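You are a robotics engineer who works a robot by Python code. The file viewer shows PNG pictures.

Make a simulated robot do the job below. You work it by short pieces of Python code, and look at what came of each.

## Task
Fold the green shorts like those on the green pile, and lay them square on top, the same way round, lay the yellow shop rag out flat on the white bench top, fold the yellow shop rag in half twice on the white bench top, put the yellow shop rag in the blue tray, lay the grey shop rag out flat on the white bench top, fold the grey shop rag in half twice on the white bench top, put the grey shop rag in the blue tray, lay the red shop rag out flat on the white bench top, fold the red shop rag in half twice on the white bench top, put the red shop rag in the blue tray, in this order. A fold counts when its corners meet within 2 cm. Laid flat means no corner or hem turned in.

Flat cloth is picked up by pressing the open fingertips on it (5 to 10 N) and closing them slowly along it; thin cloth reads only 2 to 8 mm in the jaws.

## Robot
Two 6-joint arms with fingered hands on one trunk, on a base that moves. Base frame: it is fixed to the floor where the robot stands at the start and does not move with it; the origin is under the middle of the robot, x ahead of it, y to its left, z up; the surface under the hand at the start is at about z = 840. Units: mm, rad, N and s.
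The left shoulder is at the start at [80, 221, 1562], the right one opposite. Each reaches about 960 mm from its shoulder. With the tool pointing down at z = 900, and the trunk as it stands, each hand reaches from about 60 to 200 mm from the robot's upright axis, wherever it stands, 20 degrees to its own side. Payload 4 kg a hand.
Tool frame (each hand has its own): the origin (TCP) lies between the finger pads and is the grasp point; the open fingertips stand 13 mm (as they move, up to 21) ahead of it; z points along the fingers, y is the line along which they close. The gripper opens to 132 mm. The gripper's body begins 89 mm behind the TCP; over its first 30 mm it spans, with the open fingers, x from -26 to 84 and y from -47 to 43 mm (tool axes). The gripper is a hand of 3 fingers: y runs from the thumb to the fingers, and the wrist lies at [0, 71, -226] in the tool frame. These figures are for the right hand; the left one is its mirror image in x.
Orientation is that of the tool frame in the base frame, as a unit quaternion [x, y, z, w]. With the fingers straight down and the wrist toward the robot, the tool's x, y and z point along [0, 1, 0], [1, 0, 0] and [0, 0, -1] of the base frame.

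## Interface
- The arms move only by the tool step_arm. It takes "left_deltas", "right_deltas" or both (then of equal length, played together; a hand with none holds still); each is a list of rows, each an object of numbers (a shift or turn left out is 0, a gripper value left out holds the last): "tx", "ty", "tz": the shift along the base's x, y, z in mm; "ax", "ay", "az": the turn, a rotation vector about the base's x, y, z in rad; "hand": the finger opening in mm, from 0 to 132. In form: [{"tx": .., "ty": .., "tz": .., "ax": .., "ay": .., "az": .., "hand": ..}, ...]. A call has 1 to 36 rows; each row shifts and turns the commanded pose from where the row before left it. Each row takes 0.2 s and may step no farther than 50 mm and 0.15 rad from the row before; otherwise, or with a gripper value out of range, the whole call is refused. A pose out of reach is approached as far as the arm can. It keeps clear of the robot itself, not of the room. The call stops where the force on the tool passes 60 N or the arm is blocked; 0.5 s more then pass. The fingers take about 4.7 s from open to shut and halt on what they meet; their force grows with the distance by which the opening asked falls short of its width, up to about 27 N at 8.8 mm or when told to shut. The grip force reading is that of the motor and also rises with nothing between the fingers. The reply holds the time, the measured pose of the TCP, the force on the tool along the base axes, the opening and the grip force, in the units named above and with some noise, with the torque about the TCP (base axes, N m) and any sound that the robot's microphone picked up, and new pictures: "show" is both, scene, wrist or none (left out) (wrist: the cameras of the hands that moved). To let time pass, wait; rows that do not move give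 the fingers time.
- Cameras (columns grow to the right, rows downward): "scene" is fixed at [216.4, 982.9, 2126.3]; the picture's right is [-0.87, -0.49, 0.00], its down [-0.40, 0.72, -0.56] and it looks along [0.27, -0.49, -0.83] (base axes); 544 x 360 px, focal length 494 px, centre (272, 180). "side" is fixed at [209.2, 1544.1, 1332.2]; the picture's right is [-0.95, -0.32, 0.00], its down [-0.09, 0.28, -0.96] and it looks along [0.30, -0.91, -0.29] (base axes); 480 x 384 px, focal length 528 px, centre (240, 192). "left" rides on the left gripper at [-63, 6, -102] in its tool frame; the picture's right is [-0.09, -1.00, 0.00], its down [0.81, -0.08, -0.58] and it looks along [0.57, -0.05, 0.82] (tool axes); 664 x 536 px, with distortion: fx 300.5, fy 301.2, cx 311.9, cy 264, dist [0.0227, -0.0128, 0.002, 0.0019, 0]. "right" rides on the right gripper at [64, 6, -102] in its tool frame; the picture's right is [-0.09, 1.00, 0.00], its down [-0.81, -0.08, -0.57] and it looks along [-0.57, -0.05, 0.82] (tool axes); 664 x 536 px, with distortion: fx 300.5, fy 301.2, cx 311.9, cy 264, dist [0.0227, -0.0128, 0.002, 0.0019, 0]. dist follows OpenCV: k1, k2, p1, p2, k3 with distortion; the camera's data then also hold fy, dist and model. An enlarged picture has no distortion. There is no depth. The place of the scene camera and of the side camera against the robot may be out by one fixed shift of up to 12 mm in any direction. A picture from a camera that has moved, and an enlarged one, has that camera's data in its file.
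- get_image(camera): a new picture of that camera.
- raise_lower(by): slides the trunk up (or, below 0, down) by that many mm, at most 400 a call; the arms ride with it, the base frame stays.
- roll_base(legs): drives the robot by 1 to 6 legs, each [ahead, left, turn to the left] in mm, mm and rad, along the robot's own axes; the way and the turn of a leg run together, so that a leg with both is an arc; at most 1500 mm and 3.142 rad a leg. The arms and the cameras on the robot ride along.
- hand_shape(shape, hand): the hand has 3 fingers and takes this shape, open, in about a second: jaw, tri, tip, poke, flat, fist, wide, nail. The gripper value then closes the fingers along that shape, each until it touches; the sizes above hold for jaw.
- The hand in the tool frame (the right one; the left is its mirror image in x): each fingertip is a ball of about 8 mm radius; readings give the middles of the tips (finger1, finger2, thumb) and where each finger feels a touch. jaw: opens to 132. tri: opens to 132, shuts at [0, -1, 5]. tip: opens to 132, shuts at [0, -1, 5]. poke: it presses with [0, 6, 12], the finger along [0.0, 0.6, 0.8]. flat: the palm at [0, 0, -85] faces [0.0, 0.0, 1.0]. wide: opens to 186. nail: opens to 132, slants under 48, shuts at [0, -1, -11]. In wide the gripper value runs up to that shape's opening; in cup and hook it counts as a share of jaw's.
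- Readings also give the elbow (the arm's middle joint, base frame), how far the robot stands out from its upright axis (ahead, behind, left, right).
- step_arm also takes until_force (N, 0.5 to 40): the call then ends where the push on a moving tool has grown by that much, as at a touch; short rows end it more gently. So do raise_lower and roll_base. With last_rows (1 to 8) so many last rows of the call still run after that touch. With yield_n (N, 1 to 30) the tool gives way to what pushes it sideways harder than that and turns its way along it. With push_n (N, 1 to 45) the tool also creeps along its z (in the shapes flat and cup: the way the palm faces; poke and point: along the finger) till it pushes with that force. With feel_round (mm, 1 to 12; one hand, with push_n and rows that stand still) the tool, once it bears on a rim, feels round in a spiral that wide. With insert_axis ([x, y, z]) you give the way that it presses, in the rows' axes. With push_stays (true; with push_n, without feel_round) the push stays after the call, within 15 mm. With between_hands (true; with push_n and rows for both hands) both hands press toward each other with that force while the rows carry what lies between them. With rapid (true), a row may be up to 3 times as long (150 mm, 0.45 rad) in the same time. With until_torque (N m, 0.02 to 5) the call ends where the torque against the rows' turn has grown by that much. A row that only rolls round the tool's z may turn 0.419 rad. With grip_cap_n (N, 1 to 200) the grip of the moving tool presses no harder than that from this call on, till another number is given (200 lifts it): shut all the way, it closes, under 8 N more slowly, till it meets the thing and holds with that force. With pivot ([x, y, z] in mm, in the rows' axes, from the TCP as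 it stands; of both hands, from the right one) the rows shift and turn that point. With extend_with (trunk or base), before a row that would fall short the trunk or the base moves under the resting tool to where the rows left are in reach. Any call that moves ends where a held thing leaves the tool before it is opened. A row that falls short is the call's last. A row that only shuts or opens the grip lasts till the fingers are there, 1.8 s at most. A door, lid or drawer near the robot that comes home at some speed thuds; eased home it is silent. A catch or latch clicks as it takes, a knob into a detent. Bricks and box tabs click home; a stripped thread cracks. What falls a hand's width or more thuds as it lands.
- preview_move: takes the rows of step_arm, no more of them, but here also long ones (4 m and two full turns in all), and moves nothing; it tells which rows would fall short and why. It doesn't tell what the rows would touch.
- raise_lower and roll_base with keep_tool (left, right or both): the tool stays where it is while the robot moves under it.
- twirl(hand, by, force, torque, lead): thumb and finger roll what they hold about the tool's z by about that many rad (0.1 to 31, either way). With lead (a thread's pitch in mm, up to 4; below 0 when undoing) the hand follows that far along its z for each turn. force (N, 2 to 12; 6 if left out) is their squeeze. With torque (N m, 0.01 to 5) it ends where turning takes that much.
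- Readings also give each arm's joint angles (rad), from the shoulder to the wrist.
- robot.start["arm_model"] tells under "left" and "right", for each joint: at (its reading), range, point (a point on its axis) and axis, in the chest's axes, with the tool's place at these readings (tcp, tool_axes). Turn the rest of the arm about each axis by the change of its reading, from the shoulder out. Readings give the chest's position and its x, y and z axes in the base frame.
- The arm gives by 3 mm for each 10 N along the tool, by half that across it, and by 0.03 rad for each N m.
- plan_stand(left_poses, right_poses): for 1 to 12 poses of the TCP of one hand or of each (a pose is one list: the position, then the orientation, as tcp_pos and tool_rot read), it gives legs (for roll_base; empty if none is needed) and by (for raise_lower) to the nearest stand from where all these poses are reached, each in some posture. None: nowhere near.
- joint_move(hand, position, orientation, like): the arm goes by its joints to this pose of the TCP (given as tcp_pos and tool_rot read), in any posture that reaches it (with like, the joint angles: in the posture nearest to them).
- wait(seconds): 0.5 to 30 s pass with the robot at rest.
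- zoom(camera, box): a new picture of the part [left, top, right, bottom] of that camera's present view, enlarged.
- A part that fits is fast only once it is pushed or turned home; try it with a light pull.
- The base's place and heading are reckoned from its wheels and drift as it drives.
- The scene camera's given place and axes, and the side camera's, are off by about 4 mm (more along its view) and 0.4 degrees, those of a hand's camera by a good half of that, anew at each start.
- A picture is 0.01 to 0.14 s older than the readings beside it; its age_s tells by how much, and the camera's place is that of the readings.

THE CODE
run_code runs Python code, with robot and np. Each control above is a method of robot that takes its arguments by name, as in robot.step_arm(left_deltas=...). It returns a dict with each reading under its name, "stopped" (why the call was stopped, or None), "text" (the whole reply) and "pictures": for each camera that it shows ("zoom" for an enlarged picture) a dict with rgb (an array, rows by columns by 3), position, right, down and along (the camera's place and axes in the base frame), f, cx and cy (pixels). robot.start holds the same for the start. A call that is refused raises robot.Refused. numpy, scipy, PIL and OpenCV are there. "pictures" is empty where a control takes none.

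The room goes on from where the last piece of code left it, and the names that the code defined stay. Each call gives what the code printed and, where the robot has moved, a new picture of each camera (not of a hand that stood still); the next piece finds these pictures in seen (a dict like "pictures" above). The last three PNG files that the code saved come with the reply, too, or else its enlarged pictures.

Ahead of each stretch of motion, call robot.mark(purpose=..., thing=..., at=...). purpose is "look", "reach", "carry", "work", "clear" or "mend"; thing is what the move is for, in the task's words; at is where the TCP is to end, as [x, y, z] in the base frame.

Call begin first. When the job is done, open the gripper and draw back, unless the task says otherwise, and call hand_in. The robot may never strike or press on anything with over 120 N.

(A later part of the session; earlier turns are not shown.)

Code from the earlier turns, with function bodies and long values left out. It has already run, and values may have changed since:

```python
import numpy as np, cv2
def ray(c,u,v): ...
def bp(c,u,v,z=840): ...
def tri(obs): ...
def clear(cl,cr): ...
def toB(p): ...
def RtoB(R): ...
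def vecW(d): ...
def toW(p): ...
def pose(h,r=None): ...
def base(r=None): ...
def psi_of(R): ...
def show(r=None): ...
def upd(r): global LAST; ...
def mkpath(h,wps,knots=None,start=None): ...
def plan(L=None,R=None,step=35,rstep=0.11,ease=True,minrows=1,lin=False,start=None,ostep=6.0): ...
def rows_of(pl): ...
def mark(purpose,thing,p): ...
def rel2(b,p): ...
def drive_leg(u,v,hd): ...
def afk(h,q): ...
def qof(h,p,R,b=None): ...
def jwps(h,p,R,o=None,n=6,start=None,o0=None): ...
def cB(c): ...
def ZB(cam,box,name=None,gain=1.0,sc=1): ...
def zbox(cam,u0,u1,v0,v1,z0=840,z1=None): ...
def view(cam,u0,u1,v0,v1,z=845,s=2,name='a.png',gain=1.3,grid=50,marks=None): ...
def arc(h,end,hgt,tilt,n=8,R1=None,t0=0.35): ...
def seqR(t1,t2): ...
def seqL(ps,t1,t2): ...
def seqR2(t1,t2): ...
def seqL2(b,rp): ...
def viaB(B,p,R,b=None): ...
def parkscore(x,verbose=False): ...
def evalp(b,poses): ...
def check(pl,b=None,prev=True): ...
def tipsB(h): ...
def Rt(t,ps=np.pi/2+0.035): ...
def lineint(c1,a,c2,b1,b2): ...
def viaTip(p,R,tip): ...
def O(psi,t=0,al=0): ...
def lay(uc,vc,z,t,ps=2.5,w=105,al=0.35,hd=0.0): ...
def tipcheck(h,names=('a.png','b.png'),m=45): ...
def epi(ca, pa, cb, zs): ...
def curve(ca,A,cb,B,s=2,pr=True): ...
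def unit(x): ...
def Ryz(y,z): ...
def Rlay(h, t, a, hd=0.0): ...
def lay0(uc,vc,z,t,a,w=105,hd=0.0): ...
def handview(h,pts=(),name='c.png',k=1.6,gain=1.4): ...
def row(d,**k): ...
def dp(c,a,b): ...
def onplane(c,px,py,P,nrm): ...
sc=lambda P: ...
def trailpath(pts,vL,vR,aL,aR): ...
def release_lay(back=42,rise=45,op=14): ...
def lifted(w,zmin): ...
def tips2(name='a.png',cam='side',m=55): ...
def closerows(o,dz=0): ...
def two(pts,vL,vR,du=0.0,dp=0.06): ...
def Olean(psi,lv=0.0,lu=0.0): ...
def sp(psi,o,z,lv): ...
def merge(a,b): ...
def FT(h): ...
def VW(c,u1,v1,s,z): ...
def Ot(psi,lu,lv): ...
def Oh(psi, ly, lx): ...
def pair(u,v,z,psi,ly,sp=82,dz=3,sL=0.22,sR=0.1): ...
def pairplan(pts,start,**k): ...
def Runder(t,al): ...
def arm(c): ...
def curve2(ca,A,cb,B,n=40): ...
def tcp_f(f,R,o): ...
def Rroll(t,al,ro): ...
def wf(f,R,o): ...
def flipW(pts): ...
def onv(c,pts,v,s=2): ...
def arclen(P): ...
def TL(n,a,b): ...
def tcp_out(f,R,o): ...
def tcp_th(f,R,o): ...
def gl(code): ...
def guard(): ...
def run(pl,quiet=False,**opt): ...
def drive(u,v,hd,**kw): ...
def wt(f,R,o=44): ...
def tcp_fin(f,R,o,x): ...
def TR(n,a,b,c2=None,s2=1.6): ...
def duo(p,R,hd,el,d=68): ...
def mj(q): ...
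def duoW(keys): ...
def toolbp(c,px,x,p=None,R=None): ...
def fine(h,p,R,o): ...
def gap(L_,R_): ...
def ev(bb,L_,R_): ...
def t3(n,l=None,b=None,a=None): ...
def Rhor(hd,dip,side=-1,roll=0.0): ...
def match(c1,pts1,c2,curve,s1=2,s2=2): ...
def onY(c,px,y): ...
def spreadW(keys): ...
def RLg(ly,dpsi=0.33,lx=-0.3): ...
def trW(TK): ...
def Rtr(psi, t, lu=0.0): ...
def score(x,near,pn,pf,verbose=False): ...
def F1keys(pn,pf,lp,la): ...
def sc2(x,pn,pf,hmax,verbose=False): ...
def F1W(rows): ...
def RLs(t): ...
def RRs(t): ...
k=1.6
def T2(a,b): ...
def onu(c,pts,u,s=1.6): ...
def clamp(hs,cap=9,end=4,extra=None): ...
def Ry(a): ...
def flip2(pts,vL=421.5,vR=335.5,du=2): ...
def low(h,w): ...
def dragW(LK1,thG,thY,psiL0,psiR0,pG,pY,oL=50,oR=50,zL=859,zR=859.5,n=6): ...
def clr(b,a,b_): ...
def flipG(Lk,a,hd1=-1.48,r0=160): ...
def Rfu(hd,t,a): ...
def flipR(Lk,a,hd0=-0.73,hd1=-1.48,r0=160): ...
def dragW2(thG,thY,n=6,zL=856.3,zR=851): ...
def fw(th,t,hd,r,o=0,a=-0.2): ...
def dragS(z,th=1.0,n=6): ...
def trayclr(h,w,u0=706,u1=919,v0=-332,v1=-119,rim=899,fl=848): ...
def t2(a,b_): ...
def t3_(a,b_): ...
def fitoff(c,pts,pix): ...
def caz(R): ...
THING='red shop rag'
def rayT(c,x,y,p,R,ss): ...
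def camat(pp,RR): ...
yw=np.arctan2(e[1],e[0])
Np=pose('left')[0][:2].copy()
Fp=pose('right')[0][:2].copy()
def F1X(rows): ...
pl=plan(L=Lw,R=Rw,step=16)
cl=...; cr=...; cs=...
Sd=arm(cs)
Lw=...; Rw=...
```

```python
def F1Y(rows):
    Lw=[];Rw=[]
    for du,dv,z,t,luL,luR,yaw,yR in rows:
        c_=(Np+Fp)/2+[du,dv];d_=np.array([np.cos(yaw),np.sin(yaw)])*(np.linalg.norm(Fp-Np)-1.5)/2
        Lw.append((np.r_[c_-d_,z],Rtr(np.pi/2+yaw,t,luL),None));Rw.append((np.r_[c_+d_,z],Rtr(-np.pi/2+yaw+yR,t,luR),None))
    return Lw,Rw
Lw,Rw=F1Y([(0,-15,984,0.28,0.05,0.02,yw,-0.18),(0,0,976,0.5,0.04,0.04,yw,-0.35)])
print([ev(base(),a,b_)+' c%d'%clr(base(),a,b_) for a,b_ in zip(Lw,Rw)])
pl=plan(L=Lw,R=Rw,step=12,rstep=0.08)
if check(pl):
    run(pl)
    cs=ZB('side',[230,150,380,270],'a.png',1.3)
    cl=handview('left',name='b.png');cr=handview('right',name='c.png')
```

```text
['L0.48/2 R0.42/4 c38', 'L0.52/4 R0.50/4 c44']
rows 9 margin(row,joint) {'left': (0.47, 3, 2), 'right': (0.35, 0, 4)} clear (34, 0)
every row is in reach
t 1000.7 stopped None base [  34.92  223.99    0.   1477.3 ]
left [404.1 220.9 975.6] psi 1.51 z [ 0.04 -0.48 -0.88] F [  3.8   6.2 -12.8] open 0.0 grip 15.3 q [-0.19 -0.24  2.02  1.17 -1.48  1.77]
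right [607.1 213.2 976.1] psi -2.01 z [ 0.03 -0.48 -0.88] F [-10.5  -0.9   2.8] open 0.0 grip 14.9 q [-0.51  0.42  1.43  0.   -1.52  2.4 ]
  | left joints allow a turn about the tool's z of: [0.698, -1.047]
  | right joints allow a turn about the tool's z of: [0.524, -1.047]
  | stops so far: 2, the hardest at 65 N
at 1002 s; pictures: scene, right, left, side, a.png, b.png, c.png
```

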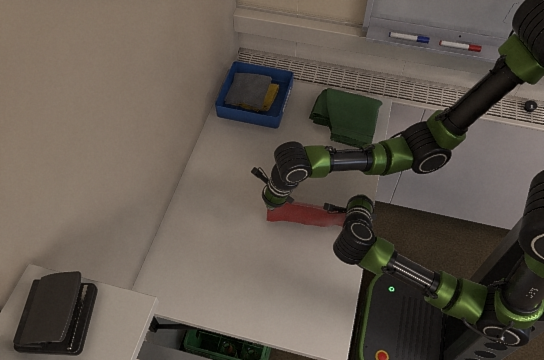

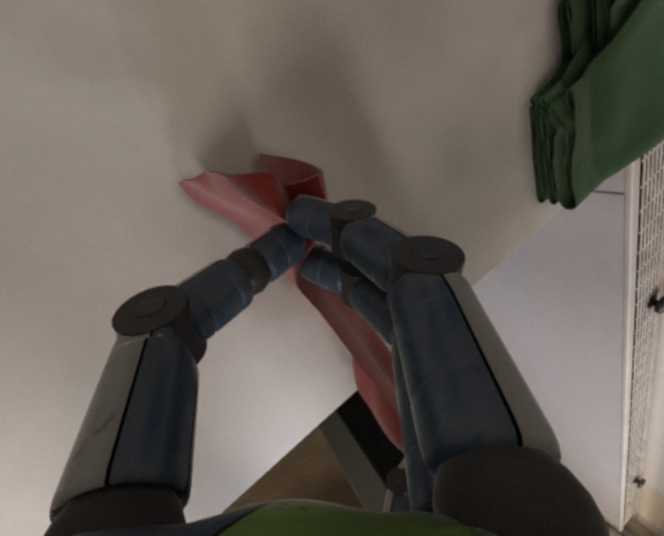

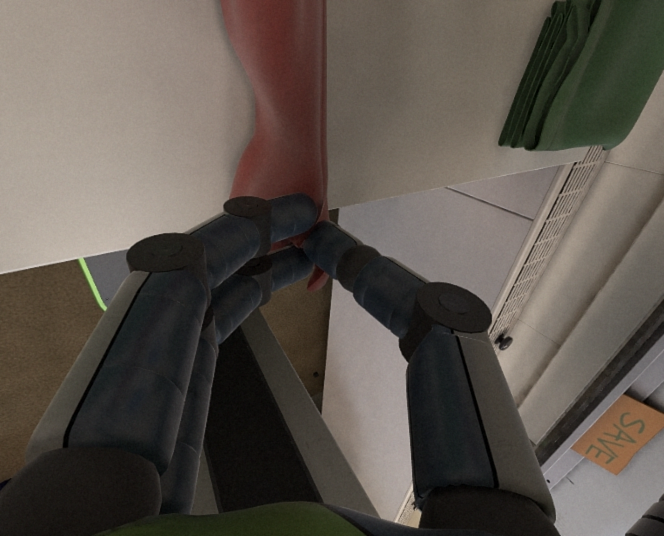

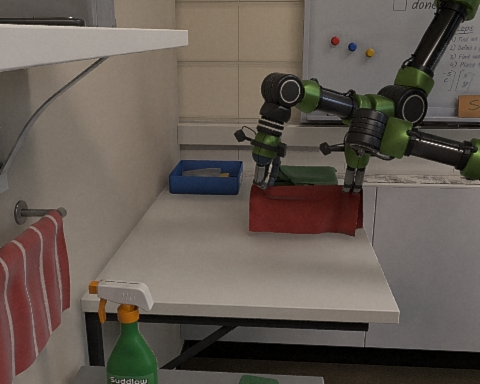

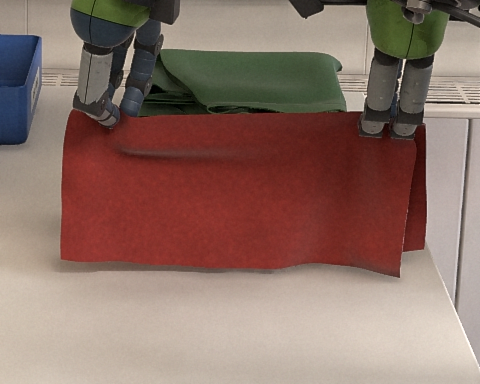

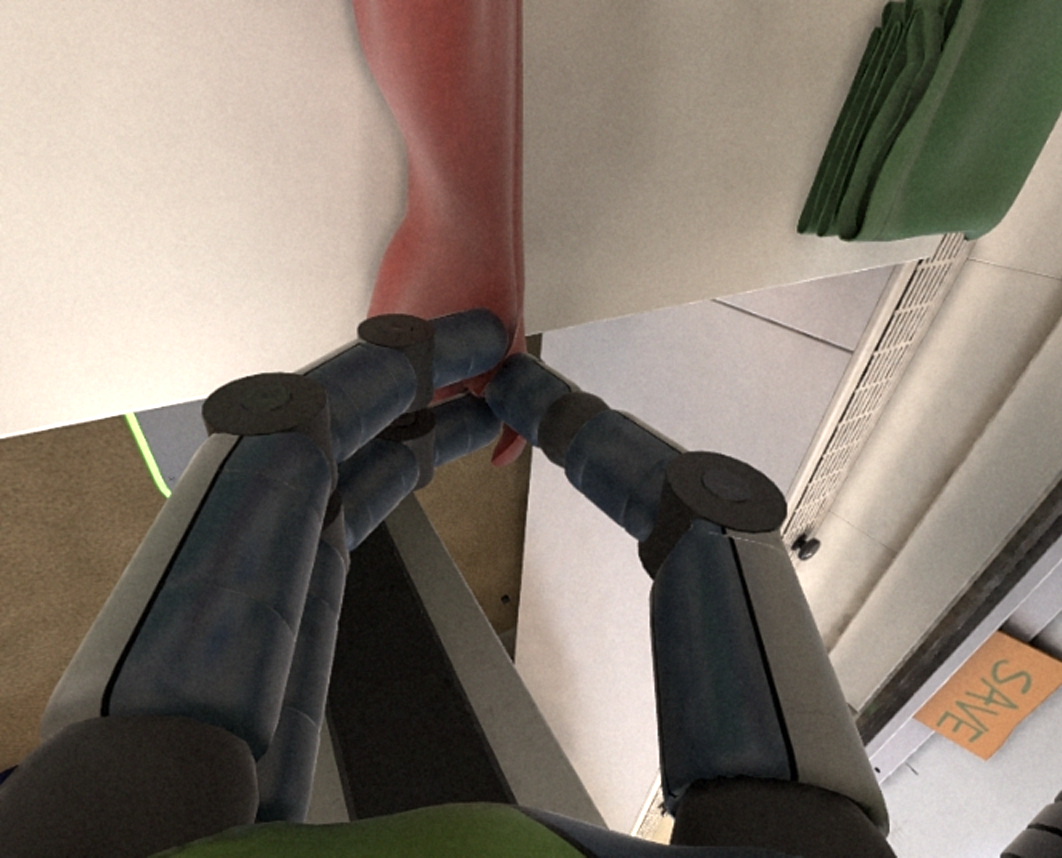

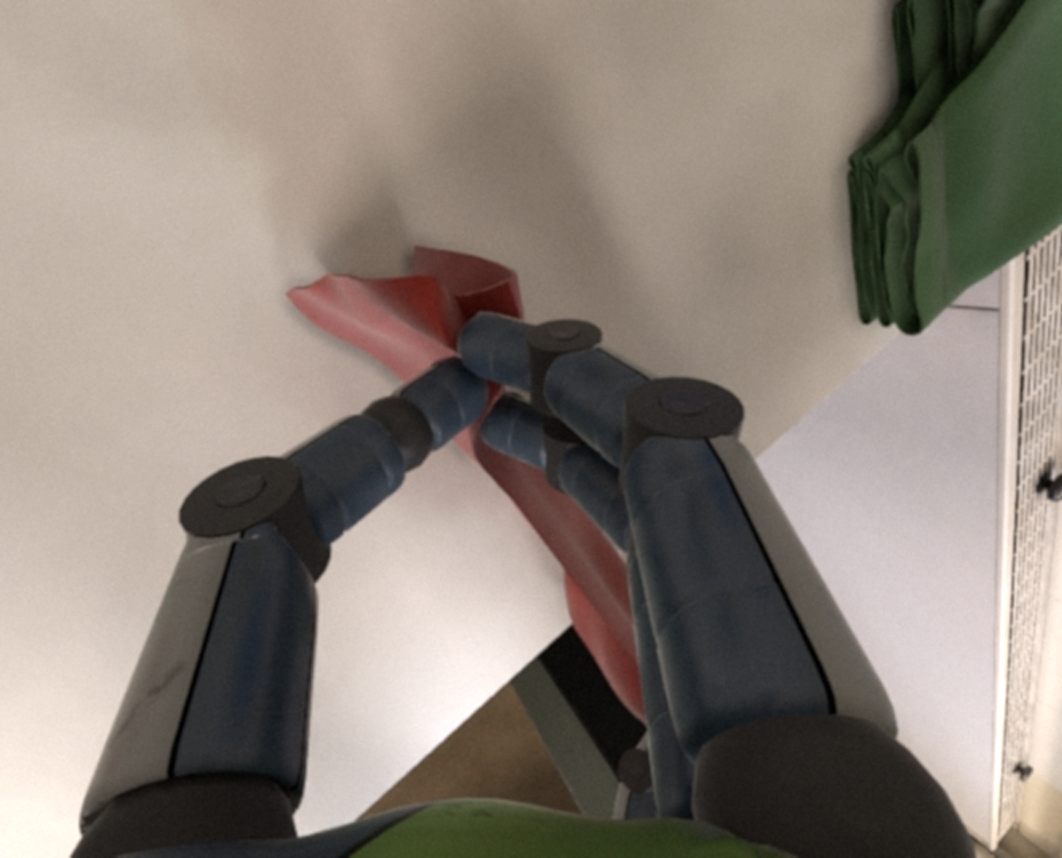

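```python
Sd=arm(cs)
print('far +v',tri([(cr,286/k,293/k),(Sd,61,260)]))
# hem points of the +v layer as seen by the left cam, matched along the side view's hem line
hemS=np.array([(61,260),(130,263),(200,267),(270,270),(310,265),(345,265),(375,270),(401,277)],float)
def onhem(c,xy):
    best=None
    for i in range(len(hemS)-1):
        for s in np.linspace(0,1,12):
            q=hemS[i]*(1-s)+hemS[i+1]*s
            P_,e_=tri([(c,xy[0]/k,xy[1]/k),(Sd,q[0],q[1])])
            if best is None or e_[0]<best[1]: best=(P_,e_[0])
    return best
for xy in[(353,10),(375,80),(408,160),(405,215),(380,265),(370,315)]: print(xy,onhem(cl,xy))
for xy in[(340,345),(400,380)]: print(xy,onhem(cr,xy))
d=ray(cr,415/k,247/k);print([np.round(cr['position']+d*s).tolist() for s in(200,220,240)])
cc=ZB('scene',[255,170,385,256],'a.png',1.4)
```

```text
far +v (array([646.3, 241.2, 862.8]), [0.2, 0.2])
(353, 10) (array([490. , 213.8, 848.9]), 0.1)
(375, 80) (array([470.5, 208. , 848.9]), 0.1)
(408, 160) (array([444.6, 196.2, 847.4]), 0.4)
(405, 215) (array([423.4, 199.6, 849. ]), 0.1)
(380, 265) (array([404. , 213.3, 851.2]), 0.2)
(370, 315) (array([383.2, 219.8, 849.2]), 2.0)
(340, 345) (array([617.3, 236.7, 860.7]), 0.4)
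(400, 380) (array([587.7, 224.3, 855.6]), 1.1)
[[637.0, 191.0, 888.0], [634.0, 187.0, 869.0], [632.0, 182.0, 850.0]]
at 1002 s; pictures: a.png
```

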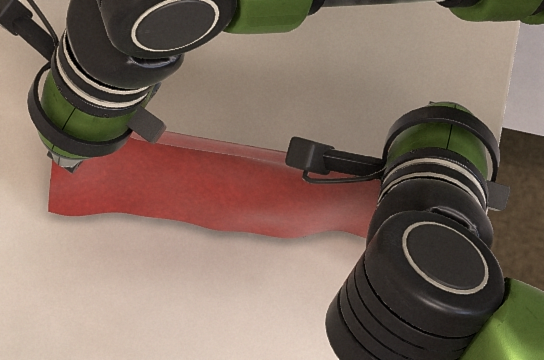

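```python
Lw,Rw=F1Y([(0,15,969,0.51,0.04,0.04,yw,-0.35),(0,45,962,0.52,0.04,0.05,yw,-0.35),(0,80,950,0.53,0.04,0.06,yw,-0.35)])
print([ev(base(),a,b_)+' c%d'%clr(base(),a,b_) for a,b_ in zip(Lw,Rw)])
pl=plan(L=Lw,R=Rw,step=18,rstep=0.08)
if check(pl):
    run(pl)
    cs=ZB('side',[230,160,380,280],'a.png',1.3)
    cl=handview('left',name='b.png');cr=handview('right',name='c.png')
```

```text
['L0.48/4 R0.53/4 c51', 'L0.40/4 R0.53/5 c63', 'L0.29/4 R0.48/5 c66']
rows 7 margin(row,joint) {'left': (0.29, 7, 4), 'right': (0.48, 7, 5)} clear (44, 0)
every row is in reach
t 1003.3 stopped None base [  34.83  224.43    0.   1477.3 ]
left [404.  300.5 950.5] psi 1.52 z [ 0.04 -0.5  -0.86] F [  4.6   5.5 -13.2] open 0.0 grip 15.0 q [ 0.1  -0.26  1.95  1.24 -1.71  1.59]
right [607.8 292.2 949.7] psi -2.03 z [ 0.06 -0.51 -0.86] F [-11.4  -1.1   3.2] open 0.0 grip 14.7 q [-0.65  0.54  1.15 -0.08 -1.36  2.53]
  | left joints allow a turn about the tool's z of: [0.349, -1.222]
  | right joints allow a turn about the tool's z of: [0.349, -1.222]
  | stops so far: 2, the hardest at 65 N
at 1004 s; pictures: scene, right, left, side, a.png, b.png, c.png
```

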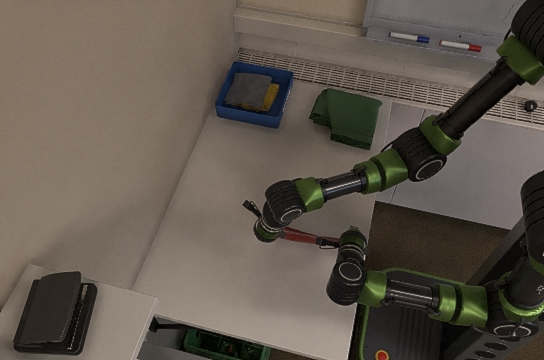

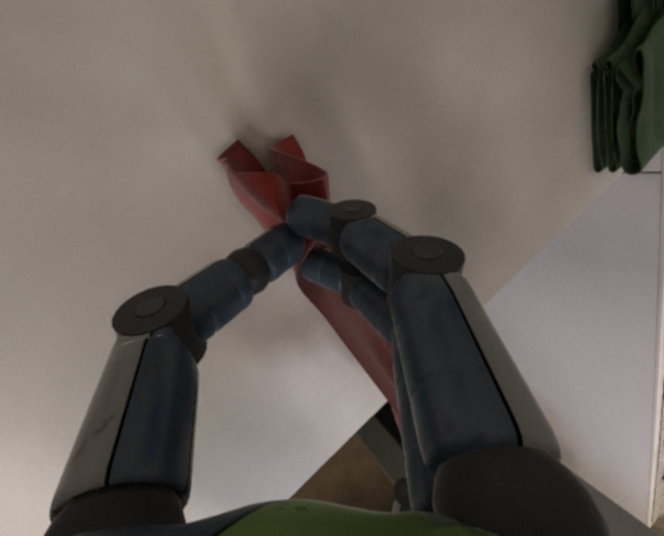

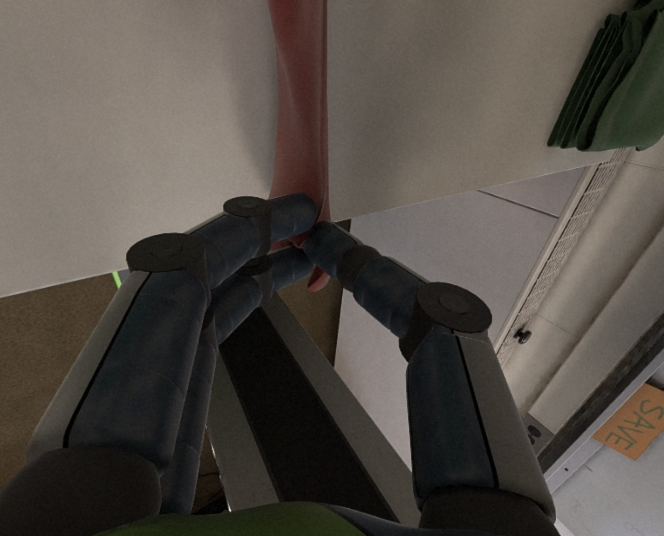

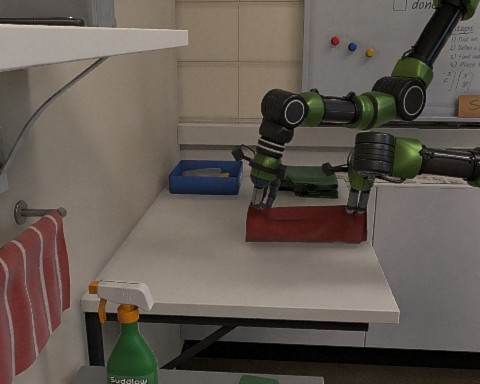

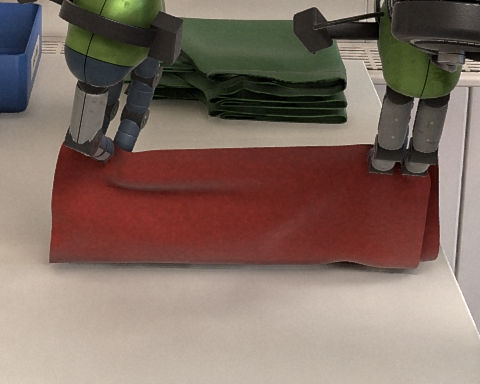

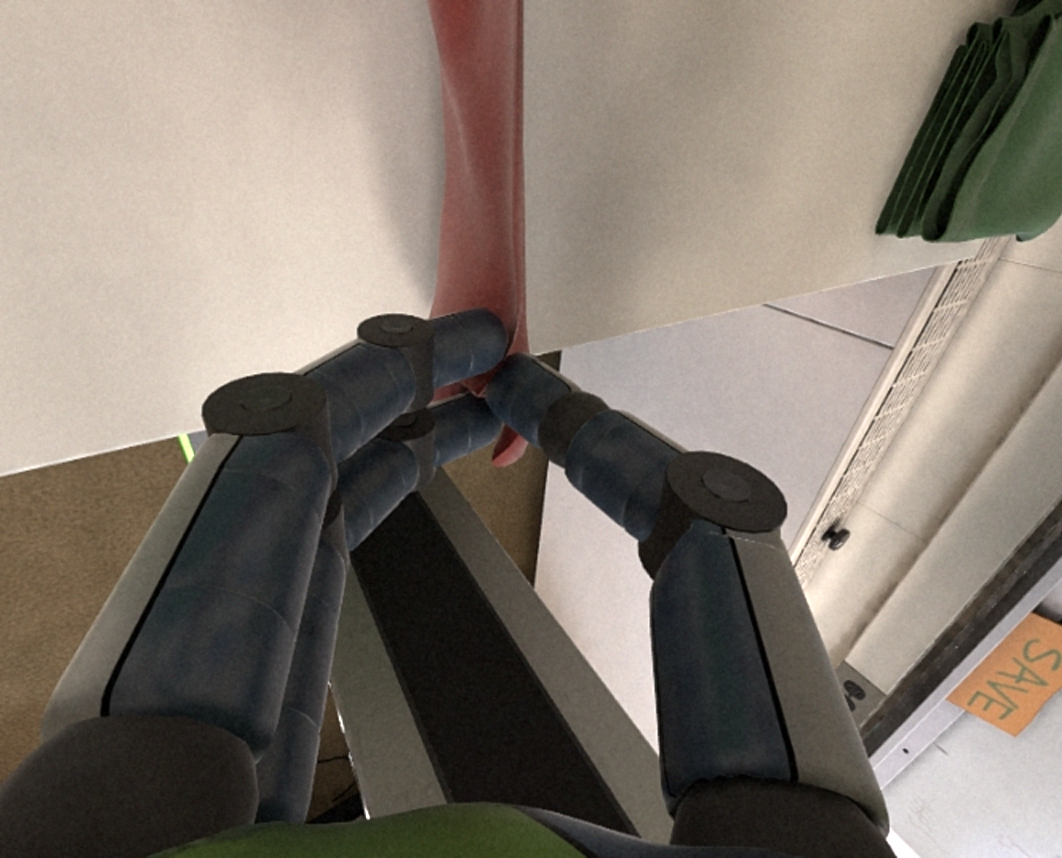

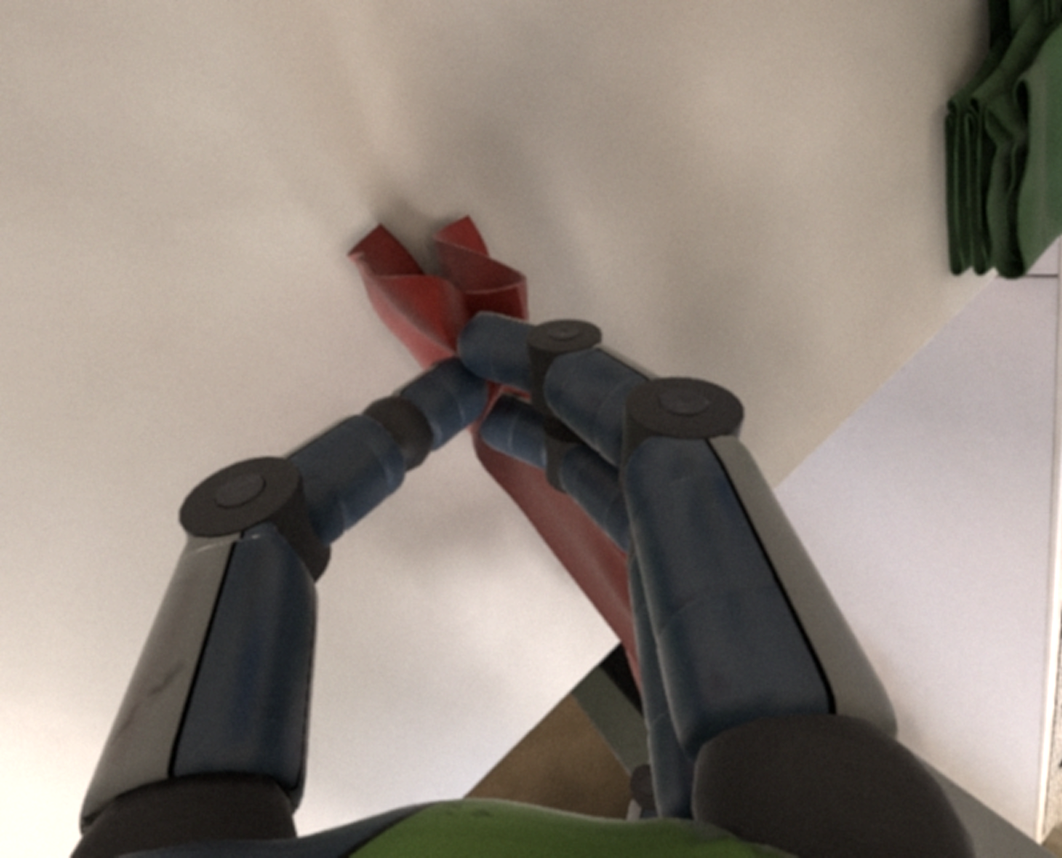

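```python
z1=ZB('right',[190,110,350,240],'c.png',1.8)
print(bp(cr,380/k,225/k,843),bp(cr,350/k,256/k,848),bp(cr,469/k,217/k,843),bp(cr,436/k,238/k,848))
z2=ZB('side',[335,215,380,251],'b.png',1.6)
z3=ZB('side',[235,215,280,251],'a.png',1.6)
```

```text
[652.1 269.9 843. ] [648.8 288.1 848. ] [635.4 234.2 843. ] [636.5 253.6 848. ]
at 1007 s; pictures: c.png, b.png, a.png
```

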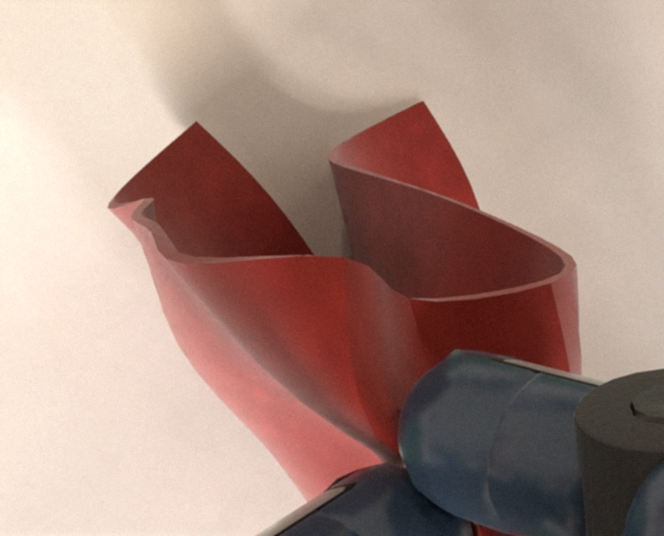

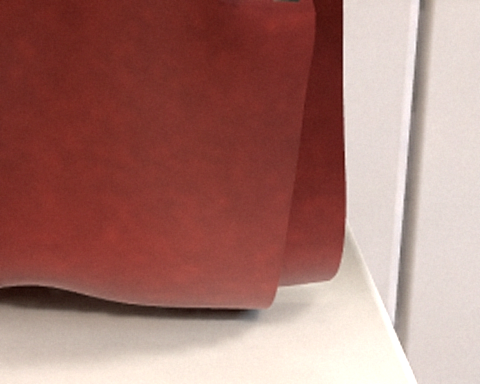

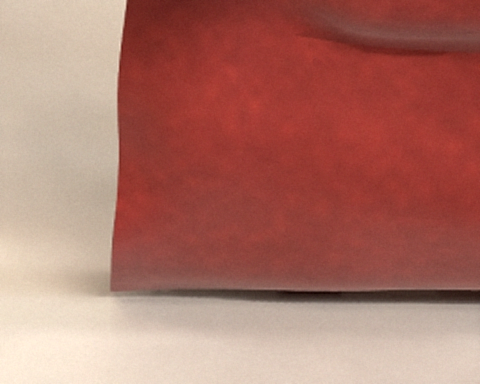

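```python
for tL,luL in((0.5,0.04),(0.4,0.08),(0.3,0.08)):
    Lw,Rw=F1Y([(0,115,928,0.5,0.04,0.08,yw,-0.25),(0,150,898,tL+0.03,luL,0.12,-0.025,-0.1),(0,180,868,tL,luL,0.17,-0.01,0.0)])
    print(tL,[ev(base(),a,b_)+' c%d'%clr(base(),a,b_) for a,b_ in zip(Lw,Rw)])
```

```text
0.5 ['L0.21/4 R0.48/5 c64', 'L0.14/4 R0.09/2 c60', 'L0.12/4 R-0.18/2 c54']
0.4 ['L0.21/4 R0.48/5 c64', 'L0.20/4 R0.24/5 c64', 'L0.18/4 R-0.03/2 c57']
0.3 ['L0.21/4 R0.48/5 c64', 'L0.25/4 R0.38/5 c64', 'L0.24/4 R0.11/2 c57']
at 1007 s; pictures: none, as the robot has not moved
```

```python
LEN=np.linalg.norm(Fp-Np)-2.5
def F1Z(rows):
    Lw=[];Rw=[]
    for vL,zL,tL,luL,vR,zR,tR,luR,yR in rows:
        du=np.sqrt(LEN**2-(vL-vR)**2-(zL-zR)**2);yaw=np.arctan2(vR-vL,du)
        Lw.append((np.array([404.,vL,zL]),Rtr(np.pi/2+yaw,tL,luL),None));Rw.append((np.array([404+du,vR,zR]),Rtr(-np.pi/2+yaw+yR,tR,luR),None))
    return Lw,Rw
Lw,Rw=F1Z([(332,925,0.5,0.04,322,930,0.42,0.06,-0.28),(362,897,0.5,0.04,350,908,0.3,0.08,-0.2)])
print([ev(base(),a,b_)+' c%d'%clr(base(),a,b_) for a,b_ in zip(Lw,Rw)])
Lw2,Rw2=F1Z([(395,868,0.5,0.04,385,880,0.15,0.1,-0.1),(405,864,0.5,0.04,398,868,0.1,0.1,-0.1)])
print([ev(base(),a,b_)+' c%d'%clr(base(),a,b_) for a,b_ in zip(Lw2,Rw2)])
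pl=plan(L=Lw,R=Rw,step=16,rstep=0.08)
if check(pl):
    run(pl)
    z1=ZB('right',[170,70,450,296],'c.png',1.7)
    cc=ZB('scene',[250,200,380,286],'a.png',1.4)
    cs=ZB('side',[230,170,380,290],'b.png',1.3)
```

```text
['L0.22/4 R0.52/5 c68', 'L0.16/4 R0.54/5 c70']
['L0.10/4 R0.37/2 c74', 'L0.09/4 R0.27/2 c74']
rows 8 margin(row,joint) {'left': (0.16, 8, 4), 'right': (0.47, 0, 5)} clear (66, 0)
every row is in reach
t 1011.7 stopped None base [  34.93  224.4     0.   1477.3 ]
left [403.3 362.2 897.4] psi 1.49 z [ 0.03 -0.48 -0.88] F [  2.9   5.8 -12.2] open 0.0 grip 15.0 q [ 0.29 -0.21  1.78  1.18 -1.86  1.38]
right [607.4 350.  908.4] psi -1.85 z [ 0.08 -0.3  -0.95] F [-9.5 -0.9  2.5] open 0.0 grip 15.4 q [-0.65  0.56  1.02  0.16 -1.15  2.4 ]
  | left joints allow a turn about the tool's z of: [0.175, -1.571]
  | right joints allow a turn about the tool's z of: [0.524, -1.047]
  | stops so far: 2, the hardest at 65 N
at 1012 s; pictures: scene, right, left, side, c.png, a.png, b.png
```

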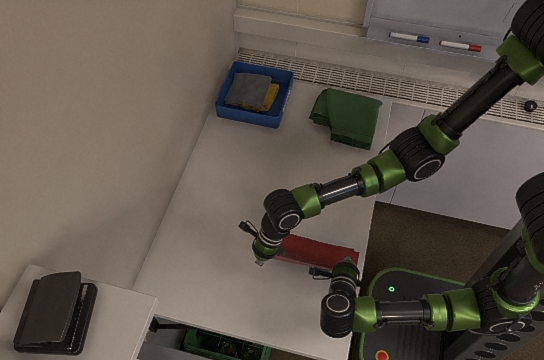

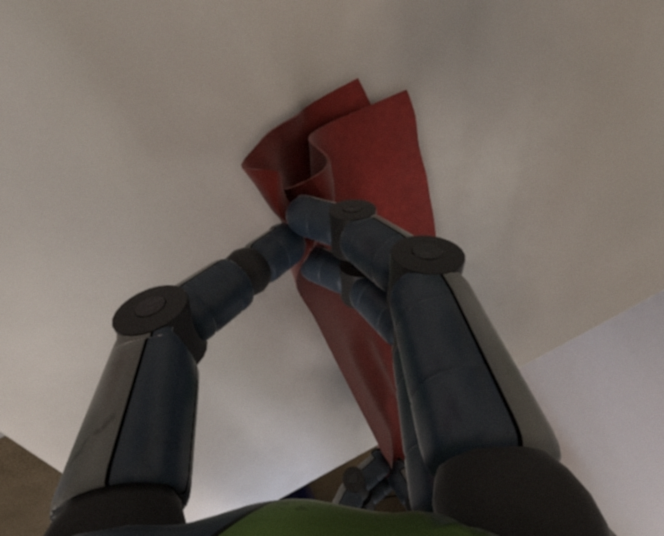

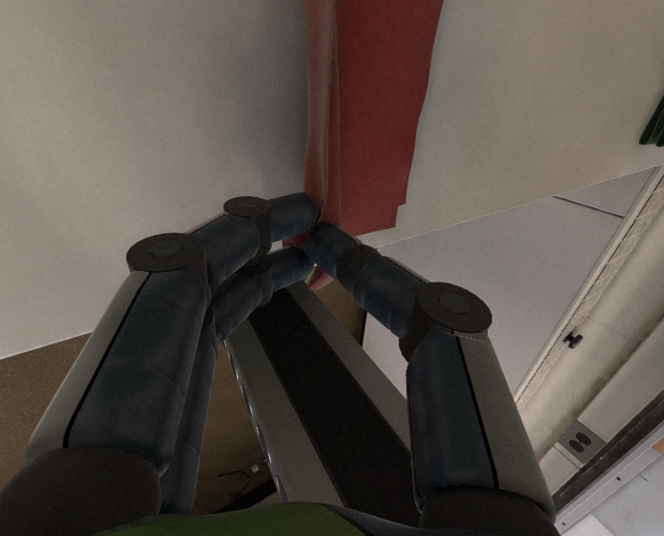

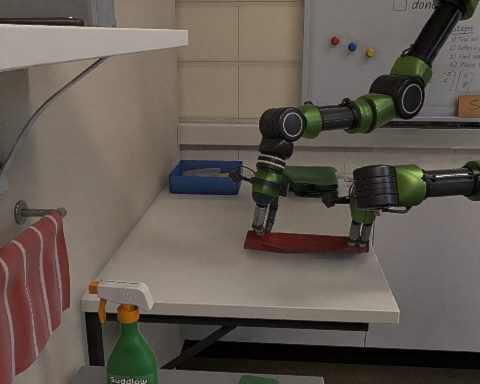

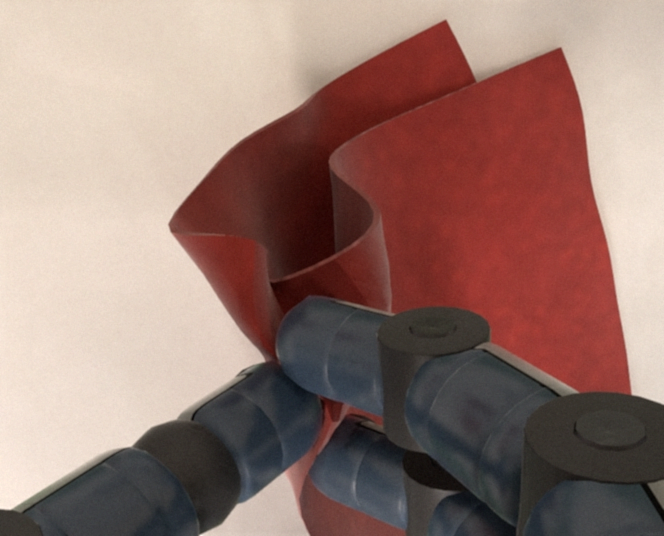

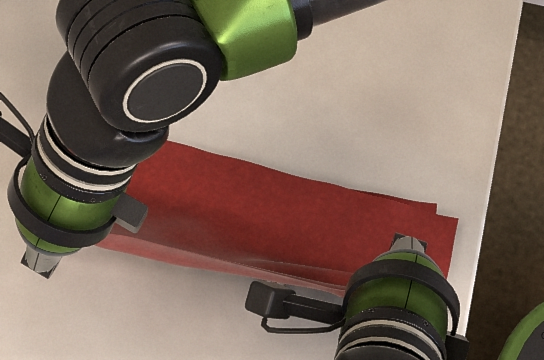

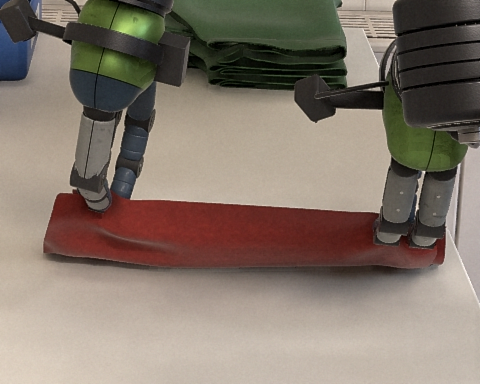

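```python
cl=cB(seen['left']);cr=cB(seen['right']);C=arm(cc)
print('far bottom',bp(z1,445,20,842),'top',bp(z1,561,47,843))
print('near (left cam) A',bp(cl,406,204,842),'B',bp(cl,395,227,843))
print('near (scene) A',bp(C,437,203,842),'B',bp(C,458,218,843))
z2=ZB('left',[320,160,440,257],'b.png',1.8)
```

```text
far bottom [654.7 285.7 842. ] top [639.6 260.3 843. ]
near (left cam) A [382.5 255.6 842. ] B [366.4 263.1 843. ]
near (scene) A [383.5 250.9 842. ] B [368. 259. 843.]
at 1012 s; pictures: b.png
```

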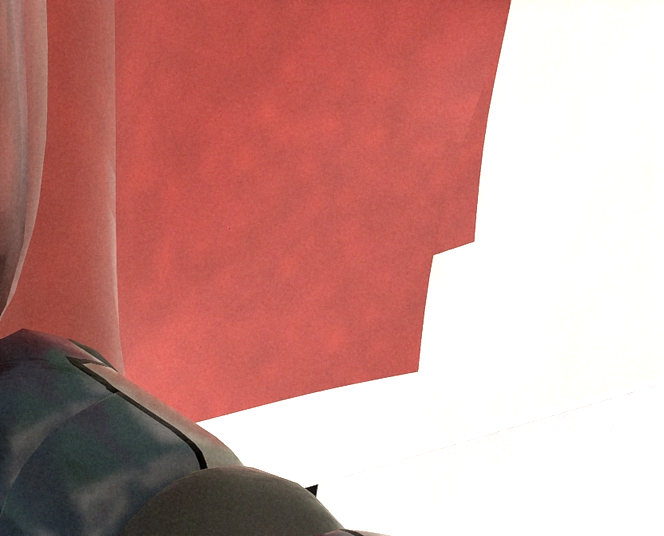

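```python
for bb in((20,325,0,1477),(35,325,0,1477)):
    Lw,Rw=F1Z([(362,905,0.3,0.04,372,888,0.5,0.12,-0.1),(360,912,0.1,0.04,398,867,0.7,0.17,0.0)])
    print([ev(bb,a,b_)+' c%d'%clr(np.array(bb,float),a,b_) for a,b_ in zip(Lw,Rw)],ev(bb,pose('left'),pose('right')),clr(np.array(bb,float),pose('left'),pose('right')))
```

```text
['L0.58/4 R0.43/4 c51', 'L0.60/2 R-0.10/2 c7'] L0.46/4 R0.75/4 71
['L0.55/4 R0.54/4 c49', 'L0.57/2 R-0.00/2 c9'] L0.46/4 R0.73/4 71
at 1012 s; pictures: none, as the robot has not moved
```

```python
for bb in((35,325,0,1477),(60,325,0,1477),(60,300,0,1477),(35,310,0,1440)):
  for tR,luR,yR in((0.55,0.05,0.0),(0.55,0.05,-0.2),(0.65,0.05,-0.1),(0.65,0.12,-0.1)):
    Lw,Rw=F1Z([(360,912,0.15,0.08,398,867,tR,luR,yR)])
    print(bb,tR,luR,yR,[ev(bb,a,b_)+' c%d'%clr(np.array(bb,float),a,b_) for a,b_ in zip(Lw,Rw)],low('right',(Rw[0][0],Rw[0][1],0)))
```

```text
(35, 325, 0, 1477) 0.55 0.05 0.0 ['L0.56/2 R0.06/2 c38'] (849.9, 36)
(35, 325, 0, 1477) 0.55 0.05 -0.2 ['L0.56/2 R0.16/2 c23'] (849.9, 36)
(35, 325, 0, 1477) 0.65 0.05 -0.1 ['L0.56/2 R-0.04/2 c40'] (849.4, 36)
(35, 325, 0, 1477) 0.65 0.12 -0.1 ['L0.56/2 R0.06/2 c17'] (849.3, 36)
(60, 325, 0, 1477) 0.55 0.05 0.0 ['L0.51/2 R0.23/4 c25'] (849.9, 36)
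(60, 325, 0, 1477) 0.55 0.05 -0.2 ['L0.51/2 R0.33/4 c16'] (849.9, 36)
(60, 325, 0, 1477) 0.65 0.05 -0.1 ['L0.51/2 R0.12/2 c21'] (849.4, 36)
(60, 325, 0, 1477) 0.65 0.12 -0.1 ['L0.51/2 R0.22/2 c7'] (849.3, 36)
(60, 300, 0, 1477) 0.55 0.05 0.0 ['L0.48/2 R0.10/2 c41'] (849.9, 36)
(60, 300, 0, 1477) 0.55 0.05 -0.2 ['L0.48/2 R0.19/2 c28'] (849.9, 36)
(60, 300, 0, 1477) 0.65 0.05 -0.1 ['L0.48/2 R-0.01/2 c48'] (849.4, 36)
(60, 300, 0, 1477) 0.65 0.12 -0.1 ['L0.48/2 R0.09/2 c22'] (849.3, 36)
(35, 310, 0, 1440) 0.55 0.05 0.0 ['L0.45/2 R0.17/2 c21'] (849.9, 36)
(35, 310, 0, 1440) 0.55 0.05 -0.2 ['L0.45/2 R0.27/4 c9'] (849.9, 36)
(35, 310, 0, 1440) 0.65 0.05 -0.1 ['L0.45/2 R0.07/2 c18'] (849.4, 36)
(35, 310, 0, 1440) 0.65 0.12 -0.1 ['L0.45/2 R0.17/2 c1'] (849.3, 36)
at 1012 s; pictures: none, as the robot has not moved
```

```python
mark('work',THING,(607,390,880))
drive(42,318,0,keep_tool='both')
Lw,Rw=F1Z([(364,905,0.3,0.08,370,895,0.42,0.05,-0.1),(366,912,0.12,0.1,392,880,0.5,0.04,-0.02)])
print([ev(base(),a,b_)+' c%d'%clr(base(),a,b_) for a,b_ in zip(Lw,Rw)])
pl=plan(L=Lw,R=Rw,step=12,rstep=0.07)
ok=check(pl)
def meas1():
    global z1,z2,cc
    z1=ZB('right',[200,40,520,298],'c.png',1.7)
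    z2=ZB('left',[300,110,540,304],'b.png',1.3)
    cc=ZB('scene',[240,205,370,291],'a.png',1.4)
if ok:
    run(pl);meas1()
```

```text
t 1014.5 stopped None base [  41.66  319.21    0.   1477.3 ]
left [403.4 364.2 897.2] psi 1.49 z [ 0.03 -0.48 -0.88] F [  3.    6.3 -12.2] open 0.0 grip 15.3 q [-0.02 -0.26  1.82  1.19 -1.57  1.49]
right [607.4 352.2 908. ] psi -1.85 z [ 0.08 -0.3  -0.95] F [-10.5  -0.6   2.2] open 0.0 grip 14.9 q [-0.52  0.38  1.31  0.22 -1.28  2.27]
  | stops so far: 2, the hardest at 65 N
['L0.49/4 R0.61/4 c67', 'L0.53/2 R0.24/4 c38']
rows 9 margin(row,joint) {'left': (0.44, 0, 4), 'right': (0.24, 9, 4)} clear (38, 9)
every row is in reach
t 1017.2 stopped None base [  41.86  319.58    0.   1477.3 ]
left [404.2 365.9 912.1] psi 1.69 z [ 0.1  -0.12 -0.99] F [  1.3   5.4 -14.7] open 0.0 grip 14.8 q [-0.3  -0.32  2.05  0.74 -1.32  1.92]
right [603.4 392.2 880.1] psi -1.46 z [ 0.04 -0.48 -0.88] F [-6.5 -0.7  2.7] open 0.0 grip 14.9 q [-0.61  0.65  0.78  0.18 -1.34  2.05]
  | left joints allow a turn about the tool's z of: [1.047, -0.698]
  | right joints allow a turn about the tool's z of: [0.873, -0.349]
  | stops so far: 2, the hardest at 65 N
at 1017 s; pictures: scene, right, left, side, c.png, b.png, a.png
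```

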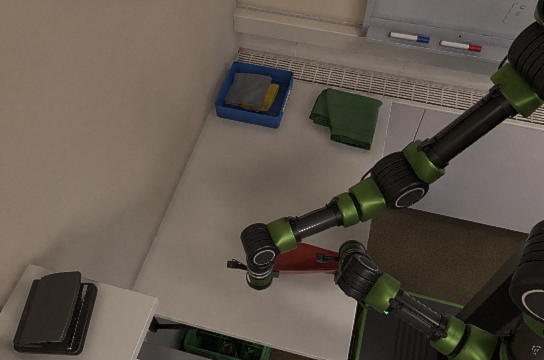

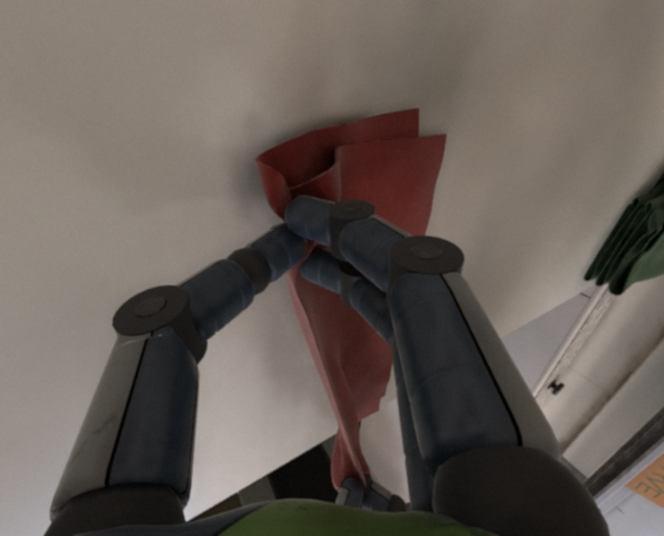

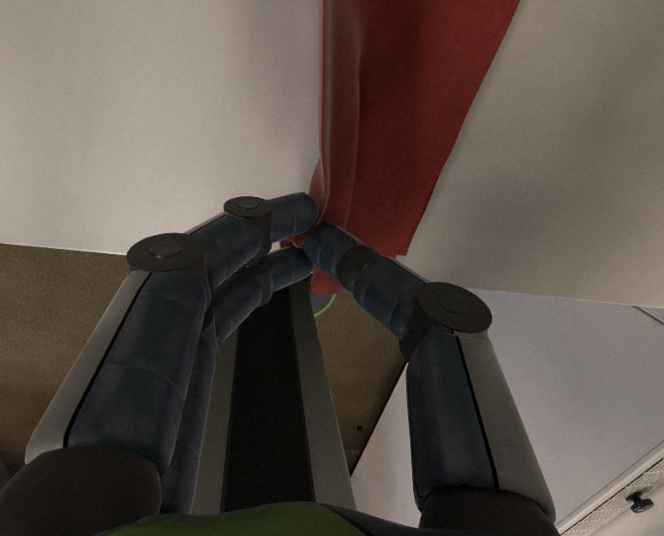

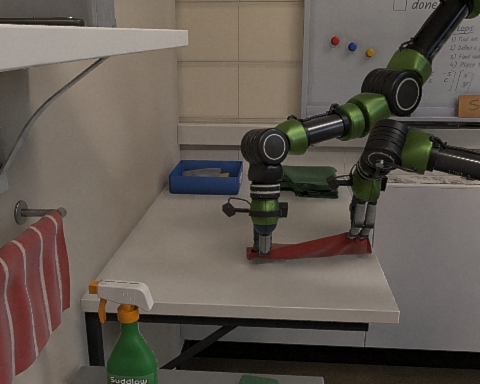

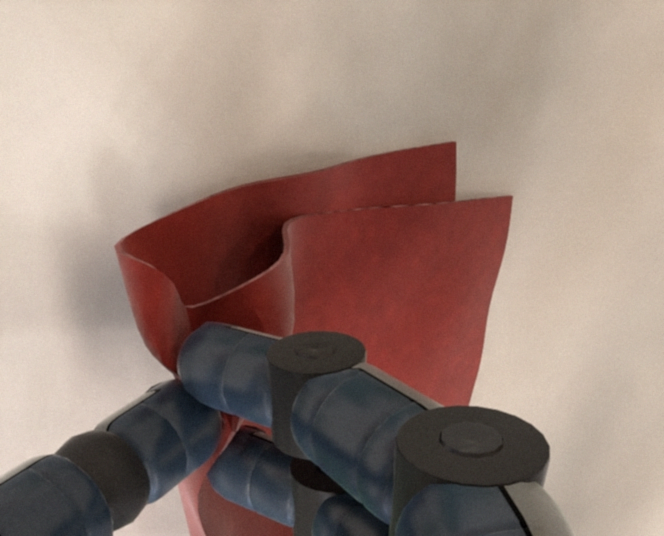

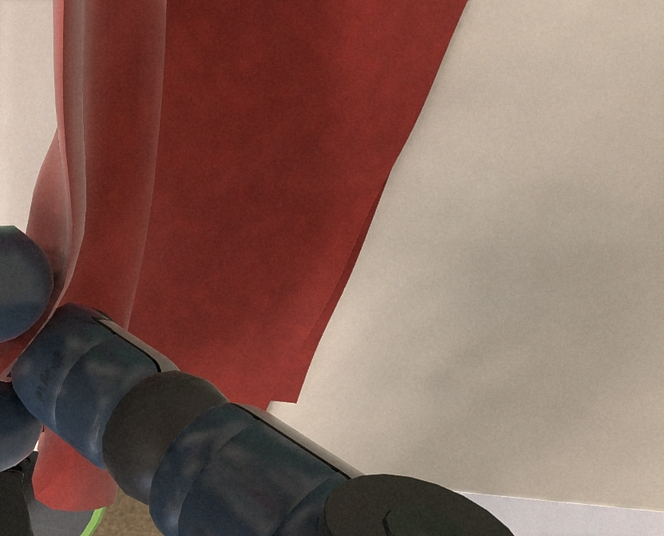

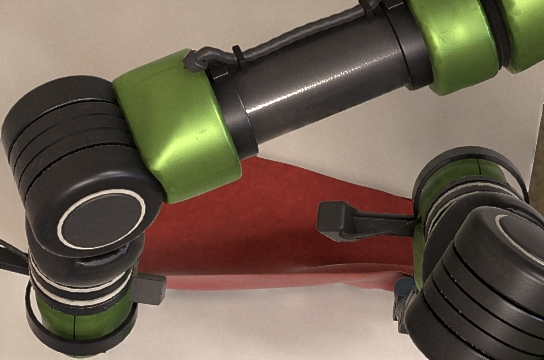

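```python
cl=cB(seen['left']);cr=cB(seen['right'])
fb=bp(z1,456,142,842);ft=bp(z1,512,196,843);print('far bottom',fb,'top',ft,ft-fb)
z3=ZB('right',[345,370,415,427],'c.png',1.8)
print('near bottom',bp(z2,297,403,842),'top edge',bp(z2,270,402,843))
print(bp(cr,383,397,842),bp(cr,378,411,843))
```

```text
far bottom [645.9 307.  842. ] top [631.4 282.6 843. ] [-14.5 -24.4   1. ]
near bottom [372.5 280.  842. ] top edge [372.3 288.  843. ]
[377.2 285.9 842. ] [357.1 290.3 843. ]
at 1017 s; pictures: c.png
```

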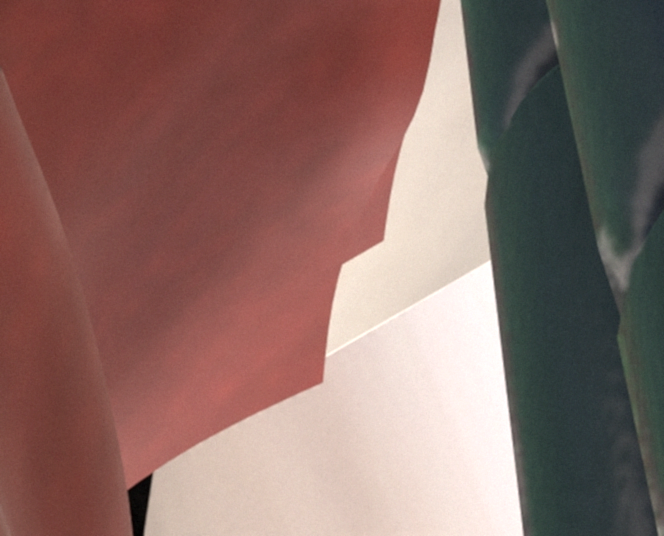

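```python
Lw,Rw=F1Z([(366,932,0.0,0.08,380,915,0.25,0.03,0.0),(368,952,-0.25,0.06,372,947,-0.1,0.02,0.0),(370,968,-0.5,0.05,370,968,-0.35,0.02,0.0)])
print([ev(base(),a,b_)+' c%d'%clr(base(),a,b_) for a,b_ in zip(Lw,Rw)])
pl=plan(L=Lw,R=Rw,step=14,rstep=0.08)
if check(pl):
    mark('mend',THING,Lw[-1][0])
    run(pl)
    cs=ZB('side',[225,170,385,298],'a.png',1.3)
    cl=handview('left',name='b.png');cr=handview('right',name='c.png')
```

```text
['L0.48/2 R0.57/4 c38', 'L0.37/4 R0.57/4 c44', 'L0.20/4 R0.59/4 c38']
rows 13 margin(row,joint) {'left': (0.2, 13, 4), 'right': (0.24, 0, 4)} clear (36, 3)
every row is in reach
t 1020.2 stopped None base [  42.11  318.17    0.   1477.3 ]
left [403.9 369.1 968.3] psi 1.59 z [ 0.04  0.49 -0.87] F [  0.1   5.2 -14.6] open 0.0 grip 14.7 q [-0.68 -0.05  2.02  0.12 -1.82  2.28]
right [607.5 369.3 967.9] psi -1.56 z [ 0.02  0.34 -0.94] F [-7.7 -0.4  1. ] open 0.0 grip 14.8 q [-0.26  0.32  1.43  1.   -1.43  1.84]
  | left joints allow a turn about the tool's z of: [0.349, -0.698]
  | right joints allow a turn about the tool's z of: [1.047, -1.047]
  | stops so far: 2, the hardest at 65 N
at 1021 s; pictures: scene, right, left, side, a.png, b.png, c.png
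```

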